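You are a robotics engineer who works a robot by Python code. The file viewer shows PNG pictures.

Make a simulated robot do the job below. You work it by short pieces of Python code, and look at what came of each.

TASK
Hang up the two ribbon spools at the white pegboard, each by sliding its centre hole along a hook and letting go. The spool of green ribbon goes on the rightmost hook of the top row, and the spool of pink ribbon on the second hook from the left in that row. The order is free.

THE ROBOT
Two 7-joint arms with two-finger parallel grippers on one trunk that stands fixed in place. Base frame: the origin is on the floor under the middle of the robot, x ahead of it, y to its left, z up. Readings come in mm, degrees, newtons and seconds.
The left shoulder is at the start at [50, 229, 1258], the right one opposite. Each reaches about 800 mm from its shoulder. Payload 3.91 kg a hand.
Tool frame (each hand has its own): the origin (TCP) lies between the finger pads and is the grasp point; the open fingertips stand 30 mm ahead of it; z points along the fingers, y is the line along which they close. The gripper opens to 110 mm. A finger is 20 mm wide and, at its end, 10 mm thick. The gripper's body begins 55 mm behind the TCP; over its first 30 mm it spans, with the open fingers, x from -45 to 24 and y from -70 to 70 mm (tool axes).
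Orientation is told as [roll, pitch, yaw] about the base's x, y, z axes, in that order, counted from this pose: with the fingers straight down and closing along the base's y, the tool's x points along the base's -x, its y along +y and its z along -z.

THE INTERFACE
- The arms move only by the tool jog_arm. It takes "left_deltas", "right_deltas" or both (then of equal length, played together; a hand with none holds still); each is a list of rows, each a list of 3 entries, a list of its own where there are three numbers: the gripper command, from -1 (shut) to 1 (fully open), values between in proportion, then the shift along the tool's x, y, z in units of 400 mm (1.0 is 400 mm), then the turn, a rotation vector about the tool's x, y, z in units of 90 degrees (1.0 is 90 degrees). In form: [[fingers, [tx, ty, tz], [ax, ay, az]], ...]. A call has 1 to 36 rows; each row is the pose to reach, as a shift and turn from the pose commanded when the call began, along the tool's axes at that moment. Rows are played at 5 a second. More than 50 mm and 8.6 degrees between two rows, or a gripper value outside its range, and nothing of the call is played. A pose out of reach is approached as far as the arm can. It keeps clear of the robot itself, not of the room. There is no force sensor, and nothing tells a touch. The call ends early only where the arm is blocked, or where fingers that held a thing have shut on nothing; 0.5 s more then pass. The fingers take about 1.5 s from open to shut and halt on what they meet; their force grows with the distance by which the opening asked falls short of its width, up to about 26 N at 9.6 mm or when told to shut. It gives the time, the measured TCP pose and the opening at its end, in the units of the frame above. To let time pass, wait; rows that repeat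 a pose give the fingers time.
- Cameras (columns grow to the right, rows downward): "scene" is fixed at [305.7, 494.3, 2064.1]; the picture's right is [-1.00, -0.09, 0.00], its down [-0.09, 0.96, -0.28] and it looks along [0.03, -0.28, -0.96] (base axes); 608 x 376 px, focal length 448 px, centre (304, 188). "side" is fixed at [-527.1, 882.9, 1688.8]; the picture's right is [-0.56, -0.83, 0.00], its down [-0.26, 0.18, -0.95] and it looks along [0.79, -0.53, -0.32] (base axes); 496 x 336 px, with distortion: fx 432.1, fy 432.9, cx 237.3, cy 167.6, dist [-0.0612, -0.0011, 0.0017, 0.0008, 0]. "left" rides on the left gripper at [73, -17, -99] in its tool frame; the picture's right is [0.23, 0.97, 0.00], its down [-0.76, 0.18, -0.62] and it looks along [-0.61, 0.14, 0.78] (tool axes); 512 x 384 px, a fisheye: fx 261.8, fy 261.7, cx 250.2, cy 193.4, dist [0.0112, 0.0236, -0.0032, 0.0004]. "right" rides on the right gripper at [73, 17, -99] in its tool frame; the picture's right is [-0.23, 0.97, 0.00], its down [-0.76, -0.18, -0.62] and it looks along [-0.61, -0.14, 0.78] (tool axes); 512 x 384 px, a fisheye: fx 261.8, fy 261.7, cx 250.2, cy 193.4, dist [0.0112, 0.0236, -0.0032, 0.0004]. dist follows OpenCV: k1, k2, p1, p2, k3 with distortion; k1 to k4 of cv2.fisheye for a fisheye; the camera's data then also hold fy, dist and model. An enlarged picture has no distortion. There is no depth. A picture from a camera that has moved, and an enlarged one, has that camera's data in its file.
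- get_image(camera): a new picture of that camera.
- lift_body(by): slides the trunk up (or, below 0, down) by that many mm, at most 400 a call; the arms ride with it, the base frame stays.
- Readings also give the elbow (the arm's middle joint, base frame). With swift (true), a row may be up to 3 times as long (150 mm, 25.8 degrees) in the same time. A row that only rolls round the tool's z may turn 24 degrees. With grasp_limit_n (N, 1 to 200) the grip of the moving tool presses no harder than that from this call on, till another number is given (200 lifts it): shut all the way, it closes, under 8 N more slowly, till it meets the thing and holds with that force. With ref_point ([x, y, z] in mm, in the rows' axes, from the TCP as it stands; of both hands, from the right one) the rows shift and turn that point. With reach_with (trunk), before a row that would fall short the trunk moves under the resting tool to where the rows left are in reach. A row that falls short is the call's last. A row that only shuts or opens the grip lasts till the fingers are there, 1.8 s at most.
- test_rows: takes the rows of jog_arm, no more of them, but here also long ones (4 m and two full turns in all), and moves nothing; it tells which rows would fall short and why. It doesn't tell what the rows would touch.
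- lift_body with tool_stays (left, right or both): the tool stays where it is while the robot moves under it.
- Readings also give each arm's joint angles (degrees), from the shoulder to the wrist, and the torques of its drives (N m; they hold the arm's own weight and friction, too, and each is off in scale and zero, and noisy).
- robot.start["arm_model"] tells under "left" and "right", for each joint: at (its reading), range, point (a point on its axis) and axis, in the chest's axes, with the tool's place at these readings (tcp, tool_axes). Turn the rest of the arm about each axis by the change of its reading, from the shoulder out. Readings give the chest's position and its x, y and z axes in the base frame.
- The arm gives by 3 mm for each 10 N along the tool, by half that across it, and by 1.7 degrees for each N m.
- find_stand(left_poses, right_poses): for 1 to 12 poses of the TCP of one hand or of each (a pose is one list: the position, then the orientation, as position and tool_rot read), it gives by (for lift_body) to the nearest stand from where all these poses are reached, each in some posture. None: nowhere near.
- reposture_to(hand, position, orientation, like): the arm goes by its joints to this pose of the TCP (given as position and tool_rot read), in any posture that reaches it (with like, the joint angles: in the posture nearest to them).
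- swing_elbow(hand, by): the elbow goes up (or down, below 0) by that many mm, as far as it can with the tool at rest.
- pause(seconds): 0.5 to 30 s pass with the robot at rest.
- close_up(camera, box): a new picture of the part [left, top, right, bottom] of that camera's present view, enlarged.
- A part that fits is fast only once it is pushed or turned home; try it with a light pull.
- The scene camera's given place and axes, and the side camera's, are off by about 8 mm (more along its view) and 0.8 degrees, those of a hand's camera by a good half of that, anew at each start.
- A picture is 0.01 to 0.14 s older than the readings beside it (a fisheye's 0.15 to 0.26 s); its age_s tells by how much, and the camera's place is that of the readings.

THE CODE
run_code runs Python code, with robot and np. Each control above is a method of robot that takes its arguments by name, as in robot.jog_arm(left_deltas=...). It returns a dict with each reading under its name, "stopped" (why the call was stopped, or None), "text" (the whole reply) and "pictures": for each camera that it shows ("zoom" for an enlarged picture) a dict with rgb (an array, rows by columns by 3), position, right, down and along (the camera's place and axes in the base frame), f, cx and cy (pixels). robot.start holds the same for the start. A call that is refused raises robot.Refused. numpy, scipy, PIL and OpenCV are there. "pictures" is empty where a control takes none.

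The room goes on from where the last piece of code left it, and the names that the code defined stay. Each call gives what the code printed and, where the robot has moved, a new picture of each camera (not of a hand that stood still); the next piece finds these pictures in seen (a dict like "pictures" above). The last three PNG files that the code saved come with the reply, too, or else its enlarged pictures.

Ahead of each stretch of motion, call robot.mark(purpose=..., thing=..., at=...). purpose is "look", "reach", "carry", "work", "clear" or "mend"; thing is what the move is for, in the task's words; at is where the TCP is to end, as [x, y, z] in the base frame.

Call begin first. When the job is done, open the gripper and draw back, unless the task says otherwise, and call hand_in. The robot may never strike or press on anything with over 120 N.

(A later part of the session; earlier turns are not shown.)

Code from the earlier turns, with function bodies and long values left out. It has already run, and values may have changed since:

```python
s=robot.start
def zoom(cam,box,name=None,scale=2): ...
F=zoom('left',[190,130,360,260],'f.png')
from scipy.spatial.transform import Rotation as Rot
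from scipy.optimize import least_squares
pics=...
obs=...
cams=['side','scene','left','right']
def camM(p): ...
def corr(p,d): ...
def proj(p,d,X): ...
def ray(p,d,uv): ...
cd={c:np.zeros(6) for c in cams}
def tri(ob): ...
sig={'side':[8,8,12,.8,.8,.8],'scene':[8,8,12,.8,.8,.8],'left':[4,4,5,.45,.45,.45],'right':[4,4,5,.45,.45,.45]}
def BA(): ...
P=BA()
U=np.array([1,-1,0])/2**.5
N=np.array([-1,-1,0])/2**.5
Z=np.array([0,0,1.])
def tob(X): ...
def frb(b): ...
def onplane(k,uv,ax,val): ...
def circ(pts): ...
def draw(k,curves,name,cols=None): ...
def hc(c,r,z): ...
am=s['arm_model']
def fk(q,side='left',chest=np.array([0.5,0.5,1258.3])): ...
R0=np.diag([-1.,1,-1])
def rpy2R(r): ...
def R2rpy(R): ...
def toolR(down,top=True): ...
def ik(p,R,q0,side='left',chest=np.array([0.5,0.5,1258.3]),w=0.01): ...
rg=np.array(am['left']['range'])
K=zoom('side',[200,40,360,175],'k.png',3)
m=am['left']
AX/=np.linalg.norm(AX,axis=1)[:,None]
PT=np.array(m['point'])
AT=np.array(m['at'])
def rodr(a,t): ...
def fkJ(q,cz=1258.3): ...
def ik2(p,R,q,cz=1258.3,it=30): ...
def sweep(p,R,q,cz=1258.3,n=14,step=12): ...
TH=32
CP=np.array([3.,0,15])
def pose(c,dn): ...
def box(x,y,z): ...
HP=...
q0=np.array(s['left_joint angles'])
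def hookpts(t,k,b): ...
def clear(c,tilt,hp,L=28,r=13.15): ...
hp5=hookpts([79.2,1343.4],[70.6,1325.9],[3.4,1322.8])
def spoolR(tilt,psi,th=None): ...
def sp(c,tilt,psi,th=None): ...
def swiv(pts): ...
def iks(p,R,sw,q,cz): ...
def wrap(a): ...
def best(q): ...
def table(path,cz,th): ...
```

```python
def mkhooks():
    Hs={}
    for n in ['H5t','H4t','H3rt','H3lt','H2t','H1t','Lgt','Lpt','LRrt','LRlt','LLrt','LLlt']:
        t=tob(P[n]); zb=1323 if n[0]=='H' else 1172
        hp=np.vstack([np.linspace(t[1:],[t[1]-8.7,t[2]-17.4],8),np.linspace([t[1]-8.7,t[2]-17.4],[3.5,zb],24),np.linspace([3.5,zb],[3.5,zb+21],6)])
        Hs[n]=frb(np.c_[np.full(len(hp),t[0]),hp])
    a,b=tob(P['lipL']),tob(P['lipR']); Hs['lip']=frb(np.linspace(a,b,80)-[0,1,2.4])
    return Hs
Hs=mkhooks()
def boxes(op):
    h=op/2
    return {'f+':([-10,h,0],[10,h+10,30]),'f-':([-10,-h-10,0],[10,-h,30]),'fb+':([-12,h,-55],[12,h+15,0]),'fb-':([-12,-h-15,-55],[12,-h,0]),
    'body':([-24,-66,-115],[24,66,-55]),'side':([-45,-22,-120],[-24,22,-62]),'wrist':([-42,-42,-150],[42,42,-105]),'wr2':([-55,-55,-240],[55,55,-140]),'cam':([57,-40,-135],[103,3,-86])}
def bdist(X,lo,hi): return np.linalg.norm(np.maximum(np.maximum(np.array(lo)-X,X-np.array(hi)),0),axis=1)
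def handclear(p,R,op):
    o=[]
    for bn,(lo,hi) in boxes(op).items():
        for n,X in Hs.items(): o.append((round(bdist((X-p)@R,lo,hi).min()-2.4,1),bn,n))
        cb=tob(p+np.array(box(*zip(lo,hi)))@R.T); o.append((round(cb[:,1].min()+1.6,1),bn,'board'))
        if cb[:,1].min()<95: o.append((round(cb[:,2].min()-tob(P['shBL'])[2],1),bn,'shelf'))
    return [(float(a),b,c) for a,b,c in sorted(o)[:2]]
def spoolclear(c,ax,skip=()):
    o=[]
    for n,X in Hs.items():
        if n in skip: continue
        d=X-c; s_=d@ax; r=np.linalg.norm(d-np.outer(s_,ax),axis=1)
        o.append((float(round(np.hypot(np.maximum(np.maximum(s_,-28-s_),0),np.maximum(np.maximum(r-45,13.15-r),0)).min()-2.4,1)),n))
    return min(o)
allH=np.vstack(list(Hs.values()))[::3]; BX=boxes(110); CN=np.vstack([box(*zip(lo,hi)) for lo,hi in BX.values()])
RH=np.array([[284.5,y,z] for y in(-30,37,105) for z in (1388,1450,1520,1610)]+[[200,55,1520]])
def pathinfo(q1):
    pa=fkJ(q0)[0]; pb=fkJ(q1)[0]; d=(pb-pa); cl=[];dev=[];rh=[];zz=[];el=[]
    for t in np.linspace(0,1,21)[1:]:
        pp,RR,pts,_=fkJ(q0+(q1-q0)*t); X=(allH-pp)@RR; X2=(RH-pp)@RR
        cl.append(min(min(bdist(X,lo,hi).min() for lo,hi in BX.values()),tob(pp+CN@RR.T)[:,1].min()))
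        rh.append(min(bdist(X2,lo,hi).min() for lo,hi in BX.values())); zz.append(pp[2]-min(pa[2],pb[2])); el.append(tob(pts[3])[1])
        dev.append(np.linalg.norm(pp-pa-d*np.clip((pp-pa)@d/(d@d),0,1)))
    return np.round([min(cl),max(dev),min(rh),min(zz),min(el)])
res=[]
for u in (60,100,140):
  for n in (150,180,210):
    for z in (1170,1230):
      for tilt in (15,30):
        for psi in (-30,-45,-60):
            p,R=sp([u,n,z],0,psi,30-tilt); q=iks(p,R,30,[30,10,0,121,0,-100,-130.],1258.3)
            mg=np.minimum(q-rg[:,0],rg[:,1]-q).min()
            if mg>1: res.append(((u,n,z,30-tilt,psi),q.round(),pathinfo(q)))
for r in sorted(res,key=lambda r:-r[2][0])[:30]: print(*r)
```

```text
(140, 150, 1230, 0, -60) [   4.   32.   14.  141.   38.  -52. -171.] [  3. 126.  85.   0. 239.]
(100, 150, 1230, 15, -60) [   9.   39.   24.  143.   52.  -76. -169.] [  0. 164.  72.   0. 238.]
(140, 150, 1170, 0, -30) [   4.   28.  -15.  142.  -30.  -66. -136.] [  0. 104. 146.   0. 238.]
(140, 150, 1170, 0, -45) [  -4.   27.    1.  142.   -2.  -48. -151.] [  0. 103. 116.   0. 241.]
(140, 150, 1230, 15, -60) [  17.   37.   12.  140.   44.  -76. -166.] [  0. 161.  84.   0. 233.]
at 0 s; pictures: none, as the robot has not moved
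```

```python
from scipy.interpolate import CubicSpline, PchipInterpolator
cmd={'p':np.array(s['left_position']),'R':rpy2R(s['left_tool_rot'])}
def torows(poses,grips):
    if np.isscalar(grips): grips=[grips]*len(poses)
    rows=[]; prev=np.zeros(3)
    for (p,R),g in zip(poses,grips):
        rv=Rot.from_matrix(cmd['R'].T@R).as_rotvec(); a=np.linalg.norm(rv)
        if a>1e-6:
            alt=rv*(1-2*np.pi/a)
            if np.linalg.norm(alt-prev)<np.linalg.norm(rv-prev): rv=alt
        prev=rv
        rows.append([float(g),[float(v) for v in cmd['R'].T@(p-cmd['p'])/400],[float(v) for v in np.degrees(rv)/90]])
    return rows
def ang(Ra,Rb): return np.degrees(np.linalg.norm(Rot.from_matrix(Ra.T@Rb).as_rotvec()))
def resample(fn,mm=35,deg=7.5,ease=True):
    ts=np.linspace(0,1,201); ps=[fn(t) for t in ts]
    d=np.r_[0,np.cumsum([max(np.linalg.norm(a[0]-b[0])/mm,ang(a[1],b[1])/deg,1e-9) for a,b in zip(ps,ps[1:])])]
    n=int(np.ceil(d[-1]+(1 if ease else 0))); w=np.ones(n)
    if ease: w[0]=.55; w[-1]=.45
    return [fn(t) for t in np.interp(np.cumsum(w)/w.sum()*d[-1],d,ts)]
p,R=sp([70,125,1165],0,-20,22); q1=iks(p,R,30,[30,10,0,121,0,-100,-130.],1258.3); print(q1,handclear(p,R,110))
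def qpath(x):
    a=x[:7]; b=x[7:]
    return lambda t: q0+(q1-q0)*t+a*np.sin(np.pi*t)+b*np.sin(2*np.pi*t)
tt=np.linspace(0,1,17)
def cost(x):
    f=qpath(x); r=[]; prev=None
    for t in tt:
        q=f(t); pp,RR,pts,_=fkJ(q); cb=tob(pp+CN@RR.T); X2=(RH-pp)@RR
        need=145 if t<.85 else 145-(t-.85)/.15*60
        r+=[max(0,need-cb[:,1].min())*2,max(0,90-min(bdist(X2,lo,hi).min() for lo,hi in BX.values()))*2,max(0,215-tob(pts[3])[1])*2]
        r+=list(np.maximum(0,(4 if 0<t<1 else -9)-np.minimum(q-rg[:,0],rg[:,1]-q))*10)
        if prev is not None: r+=list(pp-prev[0])+[ang(RR,prev[1])*4]+list((q-prev[2])*1.5)
        prev=(pp,RR,q)
    return np.array(r)
rs=least_squares(cost,np.zeros(14),max_nfev=40,diff_step=None); f1=qpath(rs.x)
for t in tt:
    q=f1(t); pp,RR,pts,_=fkJ(q); print(q.round(),tob(pp).round(),(RR[:,2]@np.array([U,N,Z]).T).round(2),tob(pts[3]).round(),handclear(pp,RR,110)[0])
poses=resample(lambda t:fkJ(f1(t))[:2]); print(len(poses))
r=robot.test_rows(left_deltas=torows(poses,1)); print(r)
```

```text
[  13.1    29.83   -2.65  146.2    -5.67  -98.99 -145.77] [(24.5, 'f-', 'lip'), (38.1, 'f-', 'shelf')]
[  18.  135.   23.  100.  -34.  115. -154.] [ -68.  261. 1430.] [-0. -0. -1.] [-314.  359. 1478.] (138.9, 'f+', 'H2t')
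[  21.  135.   16.  107.  -31.  102. -148.] [ -41.  263. 1395.] [ 0.13  0.01 -0.99] [-323.  369. 1474.] (134.1, 'f+', 'H2t')
[  25.  135.    8.  114.  -28.   88. -142.] [ -16.  263. 1360.] [ 0.27  0.04 -0.96] [-333.  374. 1467.] (136.1, 'fb+', 'H2t')
[  28.  133.    0.  121.  -26.   73. -137.] [   8.  259. 1328.] [ 0.44  0.08 -0.9 ] [-344.  372. 1456.] (118.9, 'side', 'H3lt')
[  30.  130.   -9.  126.  -25.   58. -133.] [  33.  250. 1298.] [ 0.61  0.1  -0.79] [-354.  361. 1437.] (95.5, 'wr2', 'H2t')
[  31.  124.  -18.  131.  -25.   42. -131.] [  60.  237. 1272.] [ 0.77  0.09 -0.63] [-361.  340. 1411.] (83.0, 'wr2', 'H2t')
[  32.  116.  -27.  134.  -26.   25. -129.] [  86.  221. 1245.] [ 0.89  0.04 -0.46] [-363.  312. 1377.] (62.3, 'wr2', 'H3lt')
[  32.  107.  -36.  136.  -27.    7. -129.] [ 111.  209. 1216.] [ 0.96 -0.04 -0.29] [-358.  281. 1333.] (73.2, 'wr2', 'H2t')
[  31.   96.  -44.  138.  -29.  -10. -130.] [ 134.  203. 1186.] [ 0.98 -0.16 -0.15] [-344.  254. 1282.] (81.3, 'side', 'Lgt')
[  29.   85.  -49.  139.  -30.  -26. -132.] [ 154.  204. 1159.] [ 0.95 -0.29 -0.06] [-321.  235. 1228.] (71.4, 'f-', 'LRrt')
[  27.   74.  -52.  139.  -30.  -41. -134.] [ 170.  209. 1140.] [ 0.9  -0.43 -0.02] [-294.  227. 1174.] (69.6, 'f-', 'LRrt')
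[  25.   64.  -51.  140.  -29.  -55. -136.] [ 179.  213. 1132.] [ 0.83 -0.56 -0.02] [-265.  231. 1126.] (72.5, 'f-', 'LRrt')
[  22.   55.  -47.  141.  -27.  -67. -139.] [ 179.  210. 1135.] [ 0.73 -0.68 -0.04] [-239.  242. 1086.] (64.9, 'f-', 'lip')
[  20.   47.  -39.  142.  -23.  -77. -141.] [ 168.  197. 1144.] [ 0.62 -0.78 -0.1 ] [-217.  258. 1055.] (53.6, 'f-', 'lip')
[  18.   40.  -29.  143.  -18.  -85. -143.] [ 145.  178. 1156.] [ 0.51 -0.84 -0.18] [-199.  275. 1032.] (43.8, 'f-', 'lip')
[  15.   35.  -16.  144.  -12.  -92. -144.] [ 110.  156. 1165.] [ 0.4  -0.87 -0.27] [-187.  292. 1015.] (23.6, 'f-', 'Lgt')
[  13.   30.   -3.  146.   -6.  -99. -146.] [  65.  139. 1168.] [ 0.32 -0.87 -0.37] [-178.  310. 1000.] (24.5, 'f-', 'lip')
29
{'stopped': None, 'text': 'left hand would fall short: row 27, 28, 29 (row 27: joint 4 at its end (1 is at the shoulder); short by 9.0 mm and 2.0 degrees; the last pose is in reach with the trunk moved by -100.0 mm; with reach_with the robot looks for a place from which the rows are in reach)', 'left hand would fall short': 'row 27, 28, 29 (row 27: joint 4 at its end (1 is at the shoulder); short by 9.0 mm and 2.0 degrees; the last pose is in reach with the trunk moved by -100.0 mm; with reach_with the robot looks for a place from which the rows are in reach)', 'pictures': {}}
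at 0 s; pictures: scene, side
```

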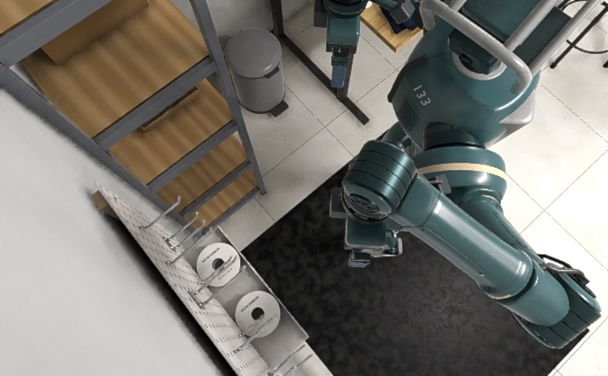

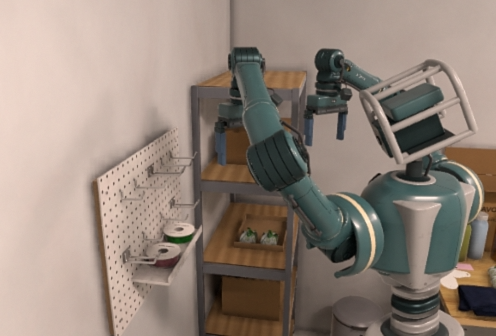

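```python
pics['S0']=(s['pictures']['scene'],'scene'); print('rack foot',onplane('S0',(263,192),2,0))
p,R=sp([95,118,1163],0,-14,25); q1=iks(p,R,35,[30,10,0,121,0,-100,-130.],1258.3); print(q1,handclear(p,R,110))
def cost(x):
    f=qpath(x); r=[]; prev=None
    for t in tt:
        q=f(t); pp,RR,pts,_=fkJ(q); cb=tob(pp+CN@RR.T); X2=(RH-pp)@RR
        need=140 if t<.85 else 140-(t-.85)/.15*55
        r+=[max(0,need-cb[:,1].min())*2,max(0,90-min(bdist(X2,lo,hi).min() for lo,hi in BX.values()))*2,max(0,215-tob(pts[3])[1])*2]
        r+=list(np.maximum(0,(4 if 0<t<1 else -9)-np.minimum(q-rg[:,0],rg[:,1]-q))*10)
        if prev is not None: r+=list(1.5*(pp-prev[0]))+[ang(RR,prev[1])*4]+list((q-prev[2])*1.5)
        prev=(pp,RR,q)
    return np.array(r)
rs=least_squares(cost,np.zeros(14),max_nfev=40); f1=qpath(rs.x)
for t in tt:
    q=f1(t); pp,RR,pts,_=fkJ(q); print(q.round(),tob(pp).round(),(RR[:,2]@np.array([U,N,Z]).T).round(2),tob(pts[3]).round(),handclear(pp,RR,110)[0])
poses=resample(lambda t:fkJ(f1(t))[:2]); print(len(poses))
print(robot.test_rows(left_deltas=torows(poses,1))['text'])
TH=30
gk=[([76,46,1136.5],0,-12),([76,50,1159],0,-12),([86,100,1160],3,-12),([110,128,1190],15,-12),([140,135,1290],40,-12),([161,114,1370],55,-12),([161,80,1338],58,-12),([161,48,1320],76,-12),([161,110,1280],70,-12)]
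seq=[sp(*k) for k in gk]
print(robot.test_rows(left_deltas=torows(poses[1:-1:2]+poses[-1:]+seq,1))['text'])
q=q1
for k,(p,R) in zip(gk,seq):
    q=iks(p,R,30,q,1258.3); print(k,q.round(),handclear(p,R,104),spoolclear(frb(k[0]),rodr(U,np.radians(k[1]))@Z))
```

```text
rack foot [464.46 339.96   0.  ]
[  24.22   31.89  -15.09  139.47   -9.86 -108.06 -137.31] [(22.0, 'f-', 'lip'), (23.6, 'f-', 'Lgt')]
[  18.  135.   23.  100.  -34.  115. -154.] [ -68.  261. 1430.] [-0. -0. -1.] [-314.  359. 1478.] (138.9, 'f+', 'H2t')
[  23.  135.   16.  107.  -31.  101. -148.] [ -44.  260. 1402.] [ 0.16 -0.02 -0.99] [-329.  372. 1470.] (131.0, 'f+', 'H2t')
[  29.  134.    7.  114.  -30.   86. -143.] [ -21.  255. 1376.] [ 0.34 -0.03 -0.94] [-345.  380. 1458.] (128.3, 'fb+', 'H2t')
[  33.  132.   -1.  120.  -29.   71. -138.] [   4.  244. 1351.] [ 0.53 -0.04 -0.85] [-358.  380. 1442.] (120.2, 'body', 'H2t')
[  37.  128.  -11.  125.  -30.   54. -135.] [  29.  227. 1329.] [ 0.7  -0.05 -0.71] [-370.  371. 1421.] (94.6, 'side', 'H3lt')
[  40.  123.  -22.  130.  -32.   35. -132.] [  56.  207. 1308.] [ 0.85 -0.09 -0.52] [-377.  352. 1395.] (74.0, 'wr2', 'H2t')
[  42.  116.  -32.  134.  -35.   16. -130.] [  81.  189. 1287.] [ 0.94 -0.14 -0.31] [-377.  325. 1364.] (64.4, 'side', 'H3rt')
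[  42.  108.  -43.  137.  -39.   -4. -130.] [ 103.  177. 1265.] [ 0.97 -0.23 -0.1 ] [-369.  294. 1328.] (71.7, 'wrist', 'H3lt')
[  42.   98.  -52.  139.  -43.  -23. -130.] [ 121.  173. 1243.] [ 0.94 -0.33  0.07] [-352.  263. 1287.] (73.5, 'fb-', 'H4t')
[  40.   88.  -59.  141.  -46.  -42. -131.] [ 132.  176. 1224.] [ 0.87 -0.45  0.2 ] [-327.  238. 1244.] (82.0, 'side', 'Lgt')
[  39.   78.  -63.  141.  -47.  -59. -133.] [ 138.  181. 1208.] [ 0.76 -0.59  0.27] [-296.  222. 1199.] (89.8, 'f-', 'LRlt')
[  36.   68.  -63.  141.  -46.  -73. -134.] [ 138.  185. 1195.] [ 0.64 -0.72  0.27] [-264.  215. 1157.] (79.9, 'f-', 'LRlt')
[  34.   59.  -60.  141.  -43.  -85. -135.] [ 136.  183. 1186.] [ 0.51 -0.83  0.21] [-234.  218. 1120.] (72.6, 'f-', 'Lgt')
[  32.   51.  -52.  141.  -38.  -94. -136.] [ 132.  176. 1181.] [ 0.39 -0.92  0.09] [-206.  227. 1088.] (52.9, 'f-', 'Lgt')
[  29.   44.  -42.  141.  -30. -100. -137.] [ 124.  163. 1177.] [ 0.29 -0.95 -0.07] [-183.  240. 1063.] (35.1, 'f-', 'Lgt')
[  27.   38.  -29.  140.  -20. -105. -137.] [ 110.  147. 1174.] [ 0.23 -0.94 -0.25] [-165.  255. 1042.] (18.0, 'f-', 'Lgt')
[  24.   32.  -15.  139.  -10. -108. -137.] [  91.  132. 1167.] [ 0.22 -0.88 -0.42] [-150.  273. 1024.] (22.0, 'f-', 'lip')
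32
every row is in reach
every row is in reach
([76, 46, 1136.5], 0, -12) [  21.   31.   -3.  128.   -3.  -98. -143.] [(8.5, 'f+', 'shelf'), (8.5, 'f-', 'shelf')] (-0.4, 'lip')
([76, 50, 1159], 0, -12) [  25.   32.   -3.  129.   -1. -103. -144.] [(7.9, 'fb+', 'LRlt'), (12.9, 'f+', 'LRlt')] (8.1, 'lip')
([86, 100, 1160], 3, -12) [  24.   28.  -10.  137.  -10. -108. -143.] [(20.7, 'f+', 'lip'), (21.9, 'f-', 'lip')] (9.4, 'lip')
([110, 128, 1190], 15, -12) [  25.   24.  -20.  139.  -28. -105. -145.] [(19.0, 'f-', 'Lgt'), (41.8, 'f+', 'LRrt')] (14.5, 'LRlt')
([140, 135, 1290], 40, -12) [  32.   20.  -26.  135.  -46.  -88. -152.] [(34.9, 'f-', 'H4t'), (62.5, 'fb-', 'H4t')] (28.3, 'H5t')
([161, 114, 1370], 55, -12) [  40.   20.  -23.  127.  -48.  -73. -154.] [(26.8, 'fb-', 'H4t'), (26.9, 'f-', 'H4t')] (16.9, 'H5t')
([161, 80, 1338], 58, -12) [  33.   23.  -20.  122.  -53.  -63. -144.] [(2.5, 'fb-', 'H4t'), (8.3, 'f-', 'H4t')] (5.6, 'H5t')
([161, 48, 1320], 76, -12) [  27.   25.  -15.  108.  -84.  -44. -114.] [(4.8, 'fb-', 'H4t'), (10.0, 'f-', 'H4t')] (-0.1, 'H5t')
([161, 110, 1280], 70, -12) [  20.   23.  -22.  119.  -81.  -54. -123.] [(30.7, 'f-', 'H4t'), (54.2, 'fb-', 'H4t')] (9.4, 'H5t')
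at 0 s; pictures: scene, side
```

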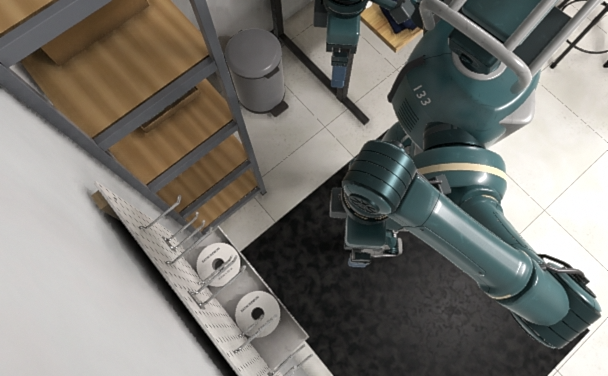

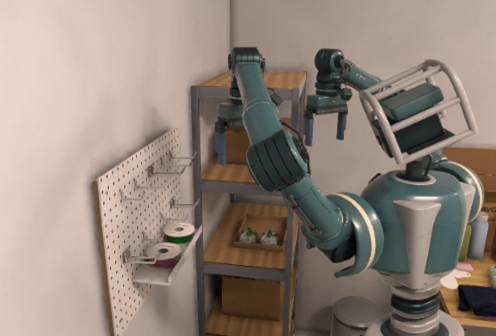

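```python
last={}
def go(poses,grips,**kw):
    r=robot.jog_arm(left_deltas=torows(poses,grips),**kw); last.clear(); last.update(r)
    pm=np.array(r['left_position']); Rm=rpy2R(r['left_tool_rot'])
    print('stopped:',r['stopped']); print('\n'.join(l for l in r['text'].split('\n') if not l.startswith(('right_','chest axes'))))
    print('err board',tob(pm)-tob(poses[-1][0]),'ang',round(ang(Rm,poses[-1][1]),2),'elbow',tob(r['left_elbow']))
    if r['stopped'] is None and np.linalg.norm(pm-poses[-1][0])<4: cmd['p'],cmd['R']=poses[-1]
    else: cmd['p'],cmd['R']=pm,Rm; print('cmd reset to measured')
    return r
robot.mark(purpose='reach',thing='spool of green ribbon',at=[float(v) for v in poses[-1][0]])
r=go(poses,1)
```

```text
stopped: None
time_s: 6.8
left_position: [447.0, 318.0, 1165.1]
left_tool_rot: [0.5, 64.9, -148.7]
left_opening: 109.7
left_joint angles: [21.7, 24.8, -10.6, 139.5, -14.3, -105.8, -145.0]
left_joint torques: [7.77, 2.55, 1.94, 3.21, -0.62, 0.73, -0.01]
left_elbow: [174.4, 355.3, 1002.3]
left joints allow a turn about the tool's z of: [80.0, -80.0]
trunk travel left (down, up): [-478.0, 25.0]
chest position: [0.4, 0.6, 1258.6]
err board [-0.19 -0.48 -1.52] ang 0.28 elbow [-127.92  298.33 1002.3 ]
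at 7 s; pictures: scene, left, side
```

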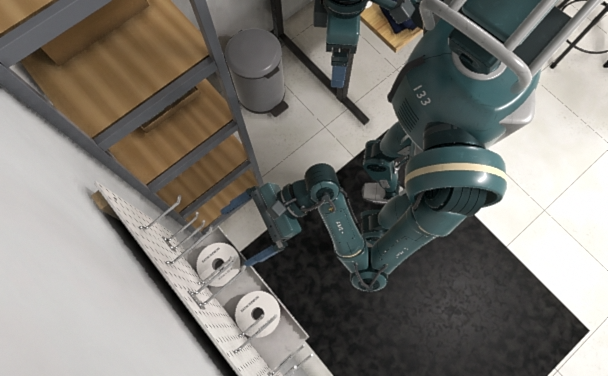

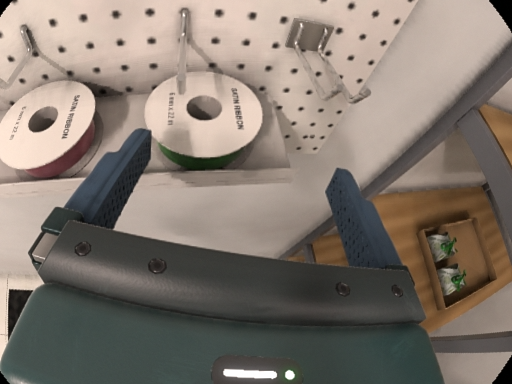

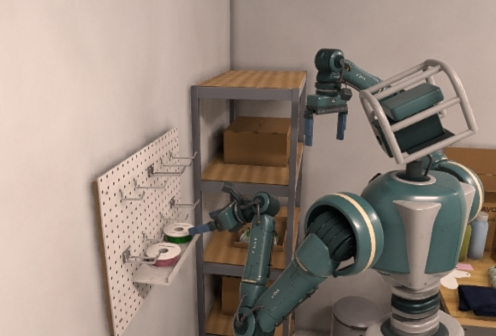

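```python
def meas(): return np.array(last['left_position']),rpy2R(last['left_tool_rot'])
T1=meas()
pics['L1']=(zoom('left',[120,0,380,215],'a.png'),'left')
pics['S1']=(zoom('scene',[190,180,300,280],'b.png'),'scene')
pics['D1']=(zoom('side',[160,190,250,250],'c.png',3),'side')
for k in ('L1','S1','D1'):
    print(k,{n:proj(pics[k][0],cd[pics[k][1]],P[n]).round().tolist() for n in ['g','Lgt','Lgb','LRrt','LRlt','lipR']})
    print([(t,proj(pics[k][0],cd[pics[k][1]],T1[0]+T1[1]@np.array(t)).round().tolist()) for t in box([-10,10],[-64.85,-54.85,54.85,64.85],[30])])
pl=pics['L1'][0]; print((pl['position']-T1[0])@T1[1], T1[1].T@camM(pl))
T0=(np.array(s['left_position']),rpy2R(s['left_tool_rot'])); print((F['position']-T0[0])@T0[1],T0[1].T@camM(F))
```

```text
a.png {'along': array([ 0.46,  0.11, -0.88]), 'f': 771.2, 'cx': 512.4, 'cy': 858.0, 'rgb': (1024, 1024, 3)}
b.png {'along': array([ 0.03, -0.28, -0.96]), 'f': 3373.0, 'cx': 1051.6, 'cy': 60.2, 'rgb': (752, 1216, 3)}
c.png {'along': array([ 0.79, -0.53, -0.32]), 'f': 7117.5, 'cx': 1278.9, 'cy': -367.5, 'rgb': (993, 1488, 3)}
L1 {'g': [354.0, 575.0], 'Lgt': [270.0, 457.0], 'Lgb': [264.0, 176.0], 'LRrt': [895.0, 513.0], 'LRlt': [796.0, 504.0], 'lipR': [644.0, 777.0]}
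[([-10, -64.85, 30], [146.0, 729.0]), ([-10, -54.85, 30], [200.0, 739.0]), ([-10, 54.85, 30], [733.0, 843.0]), ([-10, 64.85, 30], [777.0, 852.0]), ([10, -64.85, 30], [139.0, 630.0]), ([10, -54.85, 30], [198.0, 642.0]), ([10, 54.85, 30], [774.0, 764.0]), ([10, 64.85, 30], [821.0, 774.0])]
S1 {'g': [408.0, 634.0], 'Lgt': [508.0, 569.0], 'Lgb': [257.0, 779.0], 'LRrt': [247.0, 250.0], 'LRlt': [299.0, 309.0], 'lipR': [406.0, 346.0]}
[([-10, -64.85, 30], [639.0, 634.0]), ([-10, -54.85, 30], [623.0, 601.0]), ([-10, 54.85, 30], [462.0, 248.0]), ([-10, 64.85, 30], [447.0, 217.0]), ([10, -64.85, 30], [601.0, 640.0]), ([10, -54.85, 30], [586.0, 606.0]), ([10, 54.85, 30], [422.0, 246.0]), ([10, 64.85, 30], [407.0, 215.0])]
D1 {'g': [317.0, 648.0], 'Lgt': [463.0, 405.0], 'Lgb': [6.0, 375.0], 'LRrt': [643.0, 162.0], 'LRlt': [614.0, 204.0], 'lipR': [692.0, 576.0]}
[([-10, -64.85, 30], [511.0, 749.0]), ([-10, -54.85, 30], [542.0, 724.0]), ([-10, 54.85, 30], [853.0, 472.0]), ([-10, 64.85, 30], [879.0, 451.0]), ([10, -64.85, 30], [463.0, 641.0]), ([10, -54.85, 30], [494.0, 617.0]), ([10, 54.85, 30], [809.0, 372.0]), ([10, 64.85, 30], [836.0, 352.0])]
[ 71.81 -18.54 -97.94] [[ 0.23 -0.76 -0.6 ]
 [ 0.97  0.18  0.14]
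 [ 0.   -0.62  0.78]]
[ 74.2  -17.17 -96.07] [[ 0.23 -0.76 -0.61]
 [ 0.97  0.18  0.14]
 [-0.   -0.62  0.78]]
at 7 s; pictures: a.png, b.png, c.png
```

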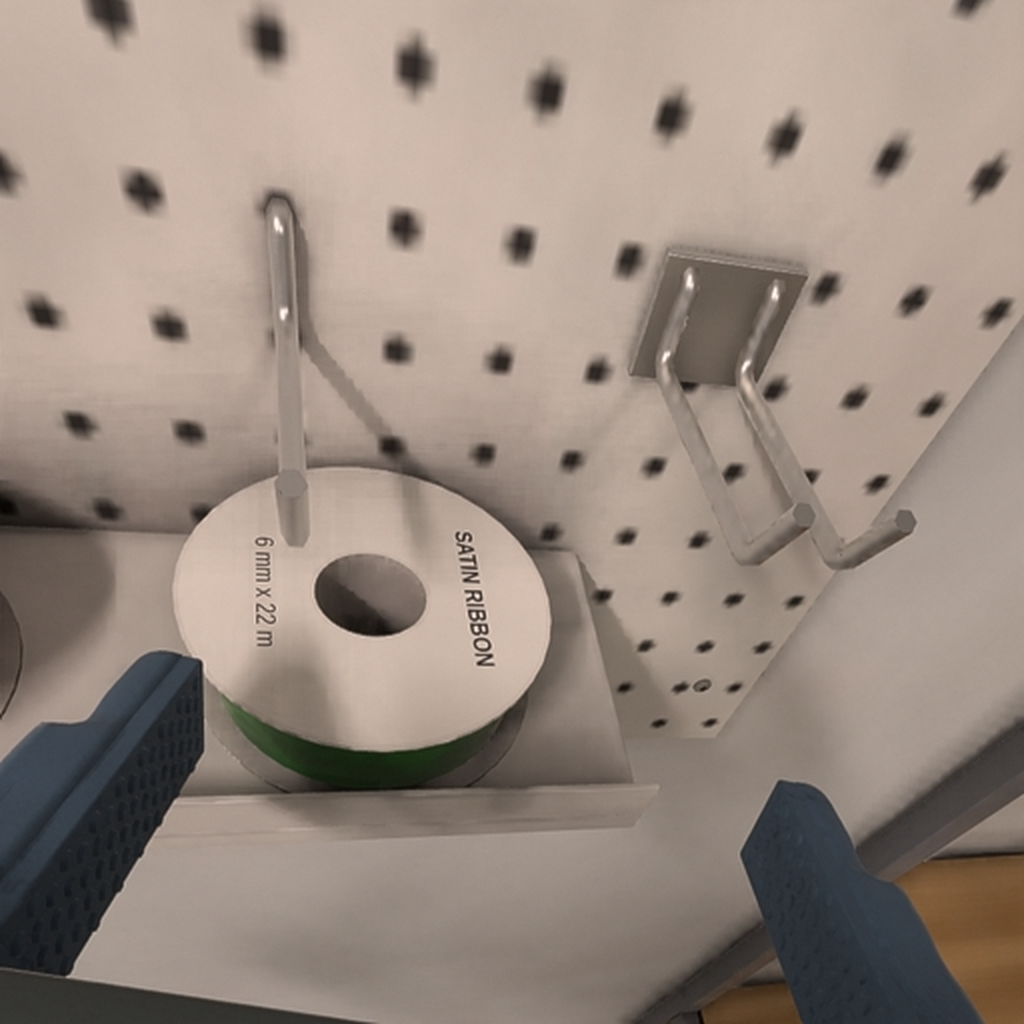

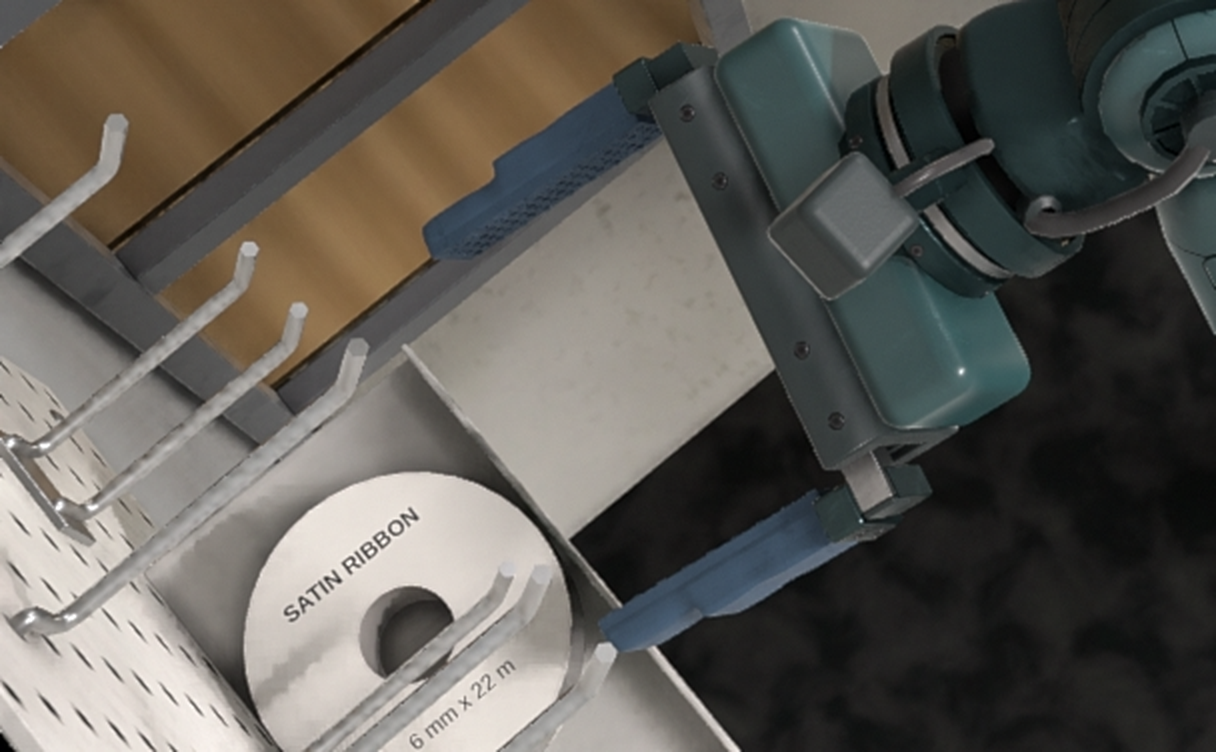

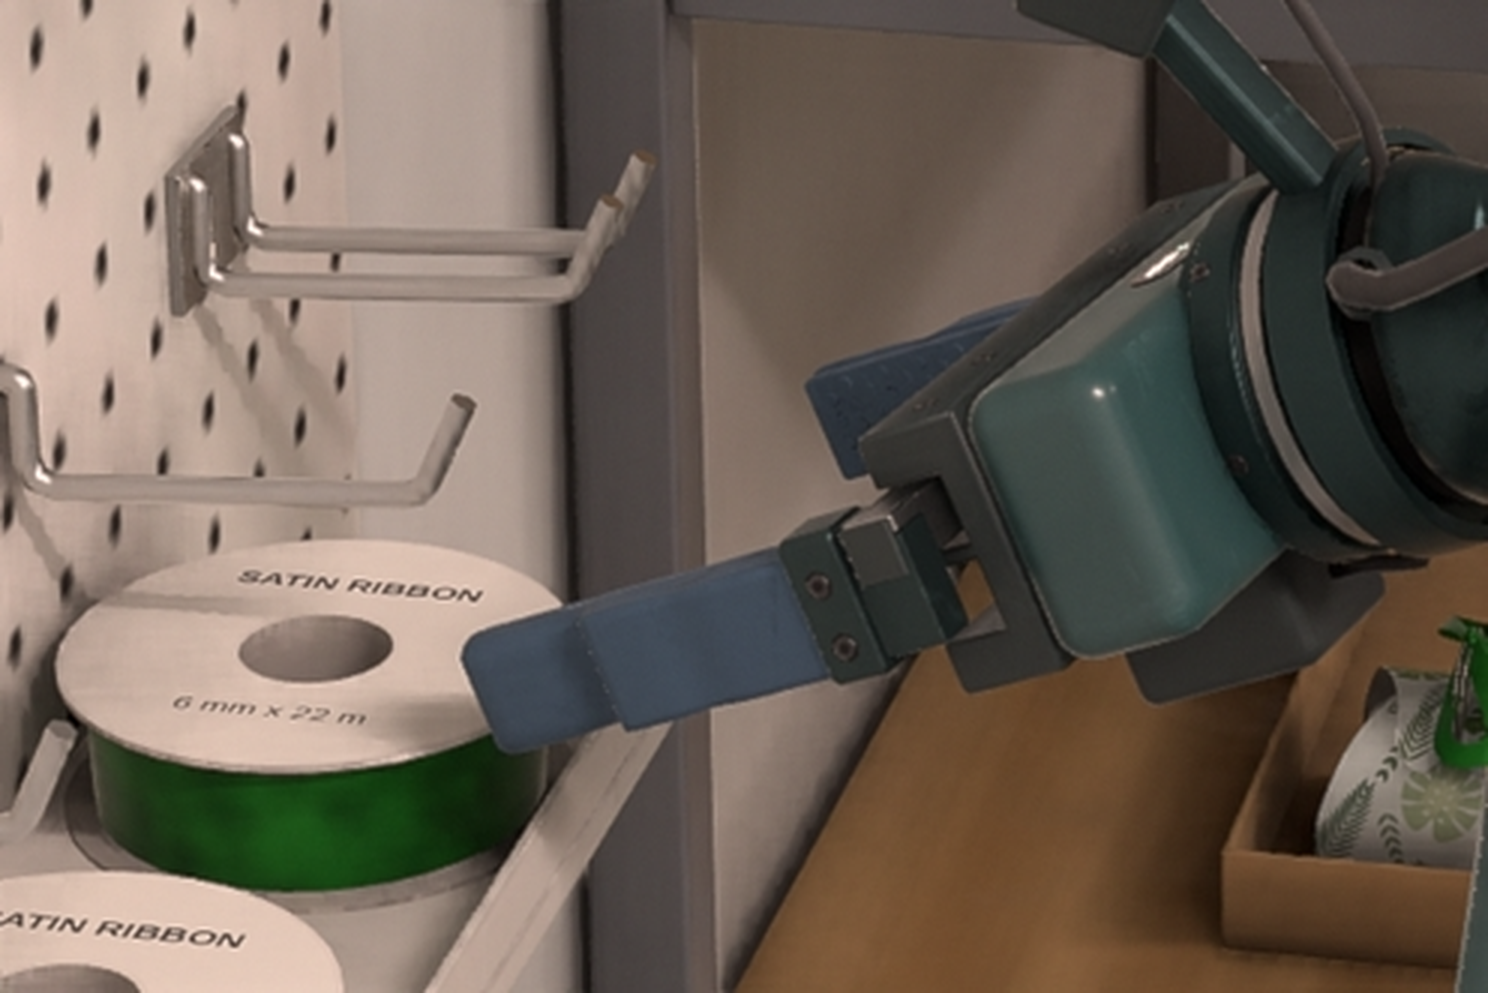

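```python
print('cam in cmd frame',(pl['position']-cmd['p'])@cmd['R']); np.set_printoptions(precision=4); print(cmd['R'].T@camM(pl)); print(R0.T@camM(F)); np.set_printoptions(precision=2)
def orth(M): a,_,b=np.linalg.svd(M); return a@b
Mm=orth(R0.T@camM(F)); om=np.array([73.,-17,-99])
def toolfromcam(p): R=orth(camM(p))@Mm.T; return np.array(p['position'])-R@om,R
print(toolfromcam(F)[0],T0[0],fkJ(q0)[0]); print(toolfromcam(pl)[0],T1[0],cmd['p'])
# stations: list of pose estimates
ST={0:[T0,toolfromcam(F)],1:[T1,toolfromcam(pl),(cmd['p'].copy(),cmd['R'].copy())]}
pst={'F':0,'H':0,'L1':1,'S1':1,'D1':1,'K':0}
pics['K']=(K,'side')
for n,uv in {'g':(371,595),'Lgt':(291,484),'Lgb':(278,205),'LRrt':(905,521),'LRlt':(804,516),'lipR':(658,787)}.items(): obs[n]['L1']=uv
obs['shBR']={'L1':(576,551),'S1':(147,570),'F':(238,664)}
# tool-fixed points: prior position, sigma, observations
tobs={'R+':([10,54.85,30],.5,{'L1':(779,780),'S1':(423,236),'D1':(805,383),'F':(863,351)}),
      'R-':([-10,54.85,30],.5,{'L1':(740,853),'D1':(846,480),'F':(788,492)}),
      'L+':([10,-54.85,30],.5,{'L1':(202,659)}),'L-':([-10,-54.85,30],.5,{'L1':(204,751)}),
      'sc3':([24,30,-62],6,{'H':(65,791),'S1':(720,181),'D1':(1117,250)}),'sc4':([24,50,-62],6,{'H':(310,823),'S1':(687,112),'D1':(1173,206)})}
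del tobs['R+'][2]['S1']
TP={}
def BA2():
    names=list(obs); tn=list(tobs); sn=list(ST)
    x0=np.concatenate([cd[c] for c in cams]+[np.zeros(6*len(sn))]+[P[n] if n in P else tri(obs[n])[0] for n in names]+[tobs[n][0] for n in tn])
    o1=24+6*len(sn); o2=o1+3*len(names); lab=[]
    def unpack(x):
        dd={c:x[6*i:6*i+6] for i,c in enumerate(cams)}
        tp={k:(ST[k][0][0]+x[24+6*i:27+6*i],ST[k][0][1]@Rot.from_rotvec(np.radians(x[27+6*i:30+6*i])).as_matrix()) for i,k in enumerate(sn)}
        cc={}
        for k,(p,c) in pics.items():
            if c=='left' and k in pst:
                a,R=tp[pst[k]]; M=R@Mm; cc[k]=(a+R@om+M@dd[c][:3],M@Rot.from_rotvec(np.radians(dd[c][3:])).as_matrix())
            else: cc[k]=corr(p,dd[c])
        return dd,tp,cc
    def f(x,show=False):
        dd,tp,cc=unpack(x); r=[]
        for c in cams: r+=list(dd[c]/np.array(sig[c])*1.3)
        for k in sn:
            for a,R in ST[k]: r+=list((tp[k][0]-a)/1.2)+list(np.degrees(Rot.from_matrix(R.T@tp[k][1]).as_rotvec())/.2)
        def add(X,k,uv,n):
            p=pics[k][0]; o,M=cc[k]; q=(X-o)@M; e=np.array([(uv[0]-p['cx'])/p['f']*q[2]-q[0],(uv[1]-p['cy'])/p['f']*q[2]-q[1]])*q[2]/np.linalg.norm(q)
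            if show and np.linalg.norm(e)>.8: print('  resid',n,k,e)
            r.extend(e/.35)
        for j,n in enumerate(names):
            for k,uv in obs[n].items(): add(x[o1+3*j:o1+3*j+3],k,uv,n)
        for j,n in enumerate(tn):
            t=x[o2+3*j:o2+3*j+3]; r+=list((t-tobs[n][0])/tobs[n][1])
            for k,uv in tobs[n][2].items(): a,R=tp[pst[k]]; add(a+R@t,k,uv,n)
        return np.array(r)
    res=least_squares(f,x0,loss='soft_l1',f_scale=2,max_nfev=25); f(res.x,True)
    dd,tp,cc=unpack(res.x); cd.update(dd); TP.update(tp); CC.update(cc)
    P.update({n:res.x[o1+3*j:o1+3*j+3] for j,n in enumerate(names)})
    print(cd); print({n:res.x[o2+3*j:o2+3*j+3] for j,n in enumerate(tn)})
    for k in sn: print('station',k,[tob(tp[k][0])-tob(a) for a,R in ST[k]])
CC={}
BA2()
for n in P: print(n,tob(P[n]))
```

```text
cam in cmd frame [ 70.73 -19.39 -96.71]
[[ 0.23   -0.7615 -0.6058]
 [ 0.9731  0.1782  0.1454]
 [-0.0028 -0.623   0.7822]]
[[ 0.2264 -0.7618 -0.607 ]
 [ 0.974   0.1772  0.141 ]
 [ 0.0001 -0.6231  0.7821]]
[ 241.9  338.2 1427.7] [ 243.1  338.2 1430.6] [ 242.88  338.92 1430.42]
[ 446.86  319.72 1163.72] [ 447.   318.  1165.1] [ 446.79  317.53 1166.62]
  resid LRrt L1 [-0.67 -0.56]
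  resid LRlt L1 [-0.91 -0.32]
{'side': array([ 7.52,  1.9 , 10.45,  0.58, -0.2 , -0.25]), 'scene': array([-0.68, -2.52,  6.65,  0.61, -0.19,  0.75]), 'left': array([ 4.31, -2.21, -2.47,  0.44, -0.28,  0.1 ]), 'right': array([-3.56,  2.71,  5.37, -0.02,  0.08, -0.17])}
{'R+': array([ 9.33, 55.23, 29.72]), 'R-': array([-9.91, 55.28, 29.96]), 'L+': array([  9.75, -54.95,  29.84]), 'L-': array([ -9.87, -55.03,  30.03]), 'sc3': array([ 23.53,  23.69, -64.2 ]), 'sc4': array([ 23.7 ,  44.18, -64.36])}
station 0 [array([-0.84, -1.18, -0.92]), array([ 0.01, -2.02,  1.98])]
station 1 [array([-0.39,  0.71, -0.12]), array([0.92, 1.82, 1.25]), array([-0.58,  0.23, -1.65])]
g [  78.35   48.17 1136.61]
p [ -50.41   48.55 1137.12]
H5t [ 163.12   80.25 1343.14]
H5b [ 162.17   -0.42 1342.42]
H4t [  87.63   90.77 1344.69]
H4b [  87.24   -0.14 1342.49]
H3rt [  22.8    90.92 1344.51]
H3lt [   1.33   91.06 1344.54]
H2t [ -88.19   81.62 1344.02]
H2b [ -88.05    0.36 1342.48]
H1t [-163.83   57.38 1343.04]
H1b [-164.07    0.91 1342.79]
Lgt [  62.13   81.31 1192.5 ]
Lgb [  61.97    0.43 1190.82]
Lpt [ -63.61   57.37 1192.1 ]
Lpb [ -63.8     1.01 1191.93]
LRrt [ 173.73   80.36 1192.08]
LRlt [ 151.76   81.22 1192.68]
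LLrt [-152.88   82.37 1193.22]
LLlt [-174.36   82.43 1193.51]
lipR [ 146.37   95.62 1123.25]
lipL [-148.5    96.66 1122.28]
shBL [-148.65    1.48 1108.42]
screwTL [-222.84    0.78 1359.12]
screwBL [-221.78    4.29 1045.13]
cornTL [-247.71   -2.89 1397.41]
H5k [ 162.59   71.54 1325.67]
H5j [ 162.54    4.6  1322.26]
shBR [ 146.23    0.77 1109.41]
at 7 s; pictures: none, as the robot has not moved
```

```python
Hs=mkhooks()
def rim(c): return frb(np.vstack([hc(c,42.6,c[2]-2.4),hc(c,42.6,c[2]-14)]))
Hs['green']=rim(tob(P['g'])); Hs['pink']=rim(tob(P['p']))
def spl(keys):
    K_=np.array(keys,float); d=np.r_[0,np.cumsum(np.linalg.norm(np.diff(K_,axis=0)*[1,1,1,2,2,2],axis=1))]
    f=PchipInterpolator(d/d[-1],K_)
    return (lambda t: sp(f(t)[:3],*f(t)[3:])),f
def check(keys,op,held=False,n=13,q=None):
    fn,f=spl(keys); q=np.array(last['left_joint angles'] if q is None else q)
    for t in np.linspace(0,1,n):
        p,R=fn(t); k=f(t); q,_=ik2(p,R,q,last['chest position'][2])
        print(k.round(1),q.round(),handclear(p,R,op),spoolclear(frb(k[:3]),rodr(U,np.radians(k[3]))@Z) if held else '')
    return fn
keys=[[95,118,1163,0,-14,25],[78,94,1159,0,-13,27],[75.5,67,1148,0,-12,29.5],[78.7,48.2,1137.3,0,-12,30]]
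fn=check(keys,110); poses=resample(fn,mm=18); print(len(poses),robot.test_rows(left_deltas=torows(poses,1))['text'])
```

```text
[  95.  118. 1163.    0.  -14.   25.] [  22.   25.  -11.  139.  -15. -106. -145.] [(17.8, 'f-', 'green'), (22.0, 'f-', 'lip')] 
[  89.7  112.8 1162.7    0.   -13.8   25.4] [  22.   25.   -9.  139.  -13. -106. -145.] [(17.5, 'f-', 'green'), (21.8, 'f-', 'lip')] 
[  84.9  107.5 1161.9    0.   -13.5   25.8] [  21.   26.   -8.  139.  -12. -106. -146.] [(17.0, 'f-', 'green'), (22.1, 'f-', 'lip')] 
[  81.1  102.  1160.8    0.   -13.3   26.3] [  21.   26.   -6.  138.  -11. -105. -146.] [(16.4, 'f-', 'green'), (22.7, 'f+', 'lip')] 
[  78.6   96.4 1159.5    0.   -13.1   26.8] [  21.   26.   -5.  138.  -10. -105. -146.] [(15.4, 'f-', 'green'), (19.1, 'f+', 'lip')] 
[  77.4   90.5 1158.1    0.   -12.9   27.3] [  21.   26.   -5.  137.   -9. -104. -147.] [(13.7, 'f-', 'green'), (16.5, 'f+', 'lip')] 
[  76.6   84.4 1155.9    0.   -12.6   28. ] [  22.   27.   -4.  135.   -8. -104. -147.] [(12.1, 'f-', 'green'), (14.5, 'f+', 'lip')] 
[  76.    78.1 1153.2    0.   -12.3   28.7] [  22.   27.   -3.  134.   -8. -104. -147.] [(10.6, 'f-', 'green'), (14.4, 'f+', 'lip')] 
[  75.6   71.8 1150.3    0.   -12.1   29.2] [  22.   27.   -3.  133.   -7. -103. -147.] [(9.9, 'f-', 'green'), (14.2, 'f+', 'green')] 
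[  75.5   65.7 1147.4    0.   -12.    29.6] [  22.   27.   -2.  132.   -7. -102. -147.] [(9.7, 'f-', 'green'), (11.4, 'f+', 'green')] 
[  76.1   59.8 1144.3    0.   -12.    29.8] [  22.   27.   -2.  131.   -6. -101. -147.] [(9.9, 'f-', 'green'), (10.2, 'f+', 'green')] 
[  77.2   53.9 1140.9    0.   -12.    29.9] [  21.   27.   -1.  129.   -6. -100. -147.] [(10.0, 'f-', 'green'), (10.1, 'f+', 'green')] 
[  78.7   48.2 1137.3    0.   -12.    30. ] [  21.   27.   -1.  128.   -6.  -98. -147.] [(9.7, 'f-', 'green'), (10.1, 'f+', 'shelf')] 
6 every row is in reach
at 7 s; pictures: scene, side
```

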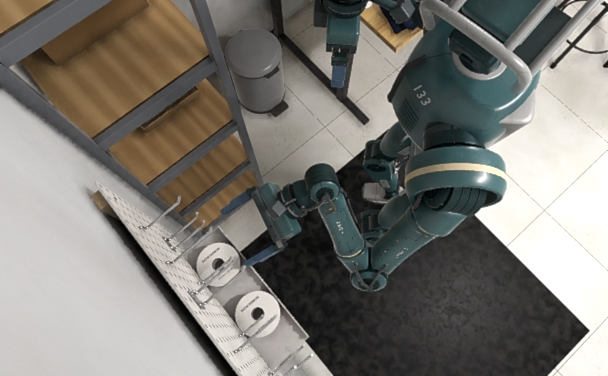

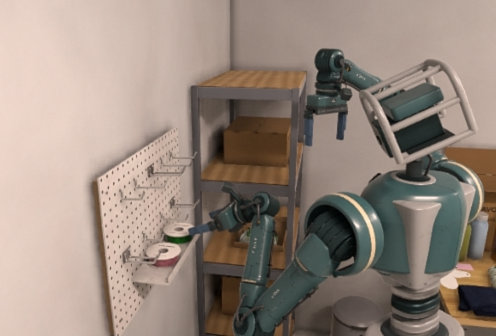

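```python
robot.mark(purpose='reach',thing='spool of green ribbon',at=[float(v) for v in poses[-1][0]])
r=go(poses+[poses[-1]],[1]*len(poses)+[-1])
T2=meas()
pics['L2']=(zoom('left',[120,0,380,260],'a.png'),'left')
pics['S2']=(zoom('scene',[170,210,280,310],'b.png'),'scene')
pics['D2']=(zoom('side',[145,195,235,255],'c.png',3),'side')
```

```text
stopped: None
time_s: 9.5
left_position: [484.5, 378.6, 1141.8]
left_tool_rot: [-0.2, 60.3, -147.4]
left_opening: 86.9
left_joint angles: [21.0, 27.4, -1.0, 128.0, -5.5, -97.7, -146.9]
left_joint torques: [8.67, 4.47, 2.54, 3.59, -0.5, 0.74, -0.03]
left_elbow: [167.6, 371.4, 1007.5]
left joints allow a turn about the tool's z of: [70.0, -130.0]
trunk travel left (down, up): [-478.0, 25.0]
chest position: [0.5, 0.5, 1258.6]
err board [-0.8   0.21 -0.4 ] ang 0.39 elbow [-144.11  291.75 1007.5 ]
a.png {'along': array([ 0.39,  0.09, -0.92]), 'f': 771.2, 'cx': 512.4, 'cy': 783.8, 'rgb': (1024, 1024, 3)}
b.png {'along': array([ 0.03, -0.28, -0.96]), 'f': 3373.0, 'cx': 1202.0, 'cy': -165.4, 'rgb': (752, 1216, 3)}
c.png {'along': array([ 0.79, -0.53, -0.32]), 'f': 7104.0, 'cx': 1525.8000000000002, 'cy': -448.79999999999995, 'rgb': (993, 1488, 3)}
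at 10 s; pictures: scene, left, side, a.png, b.png, c.png
```

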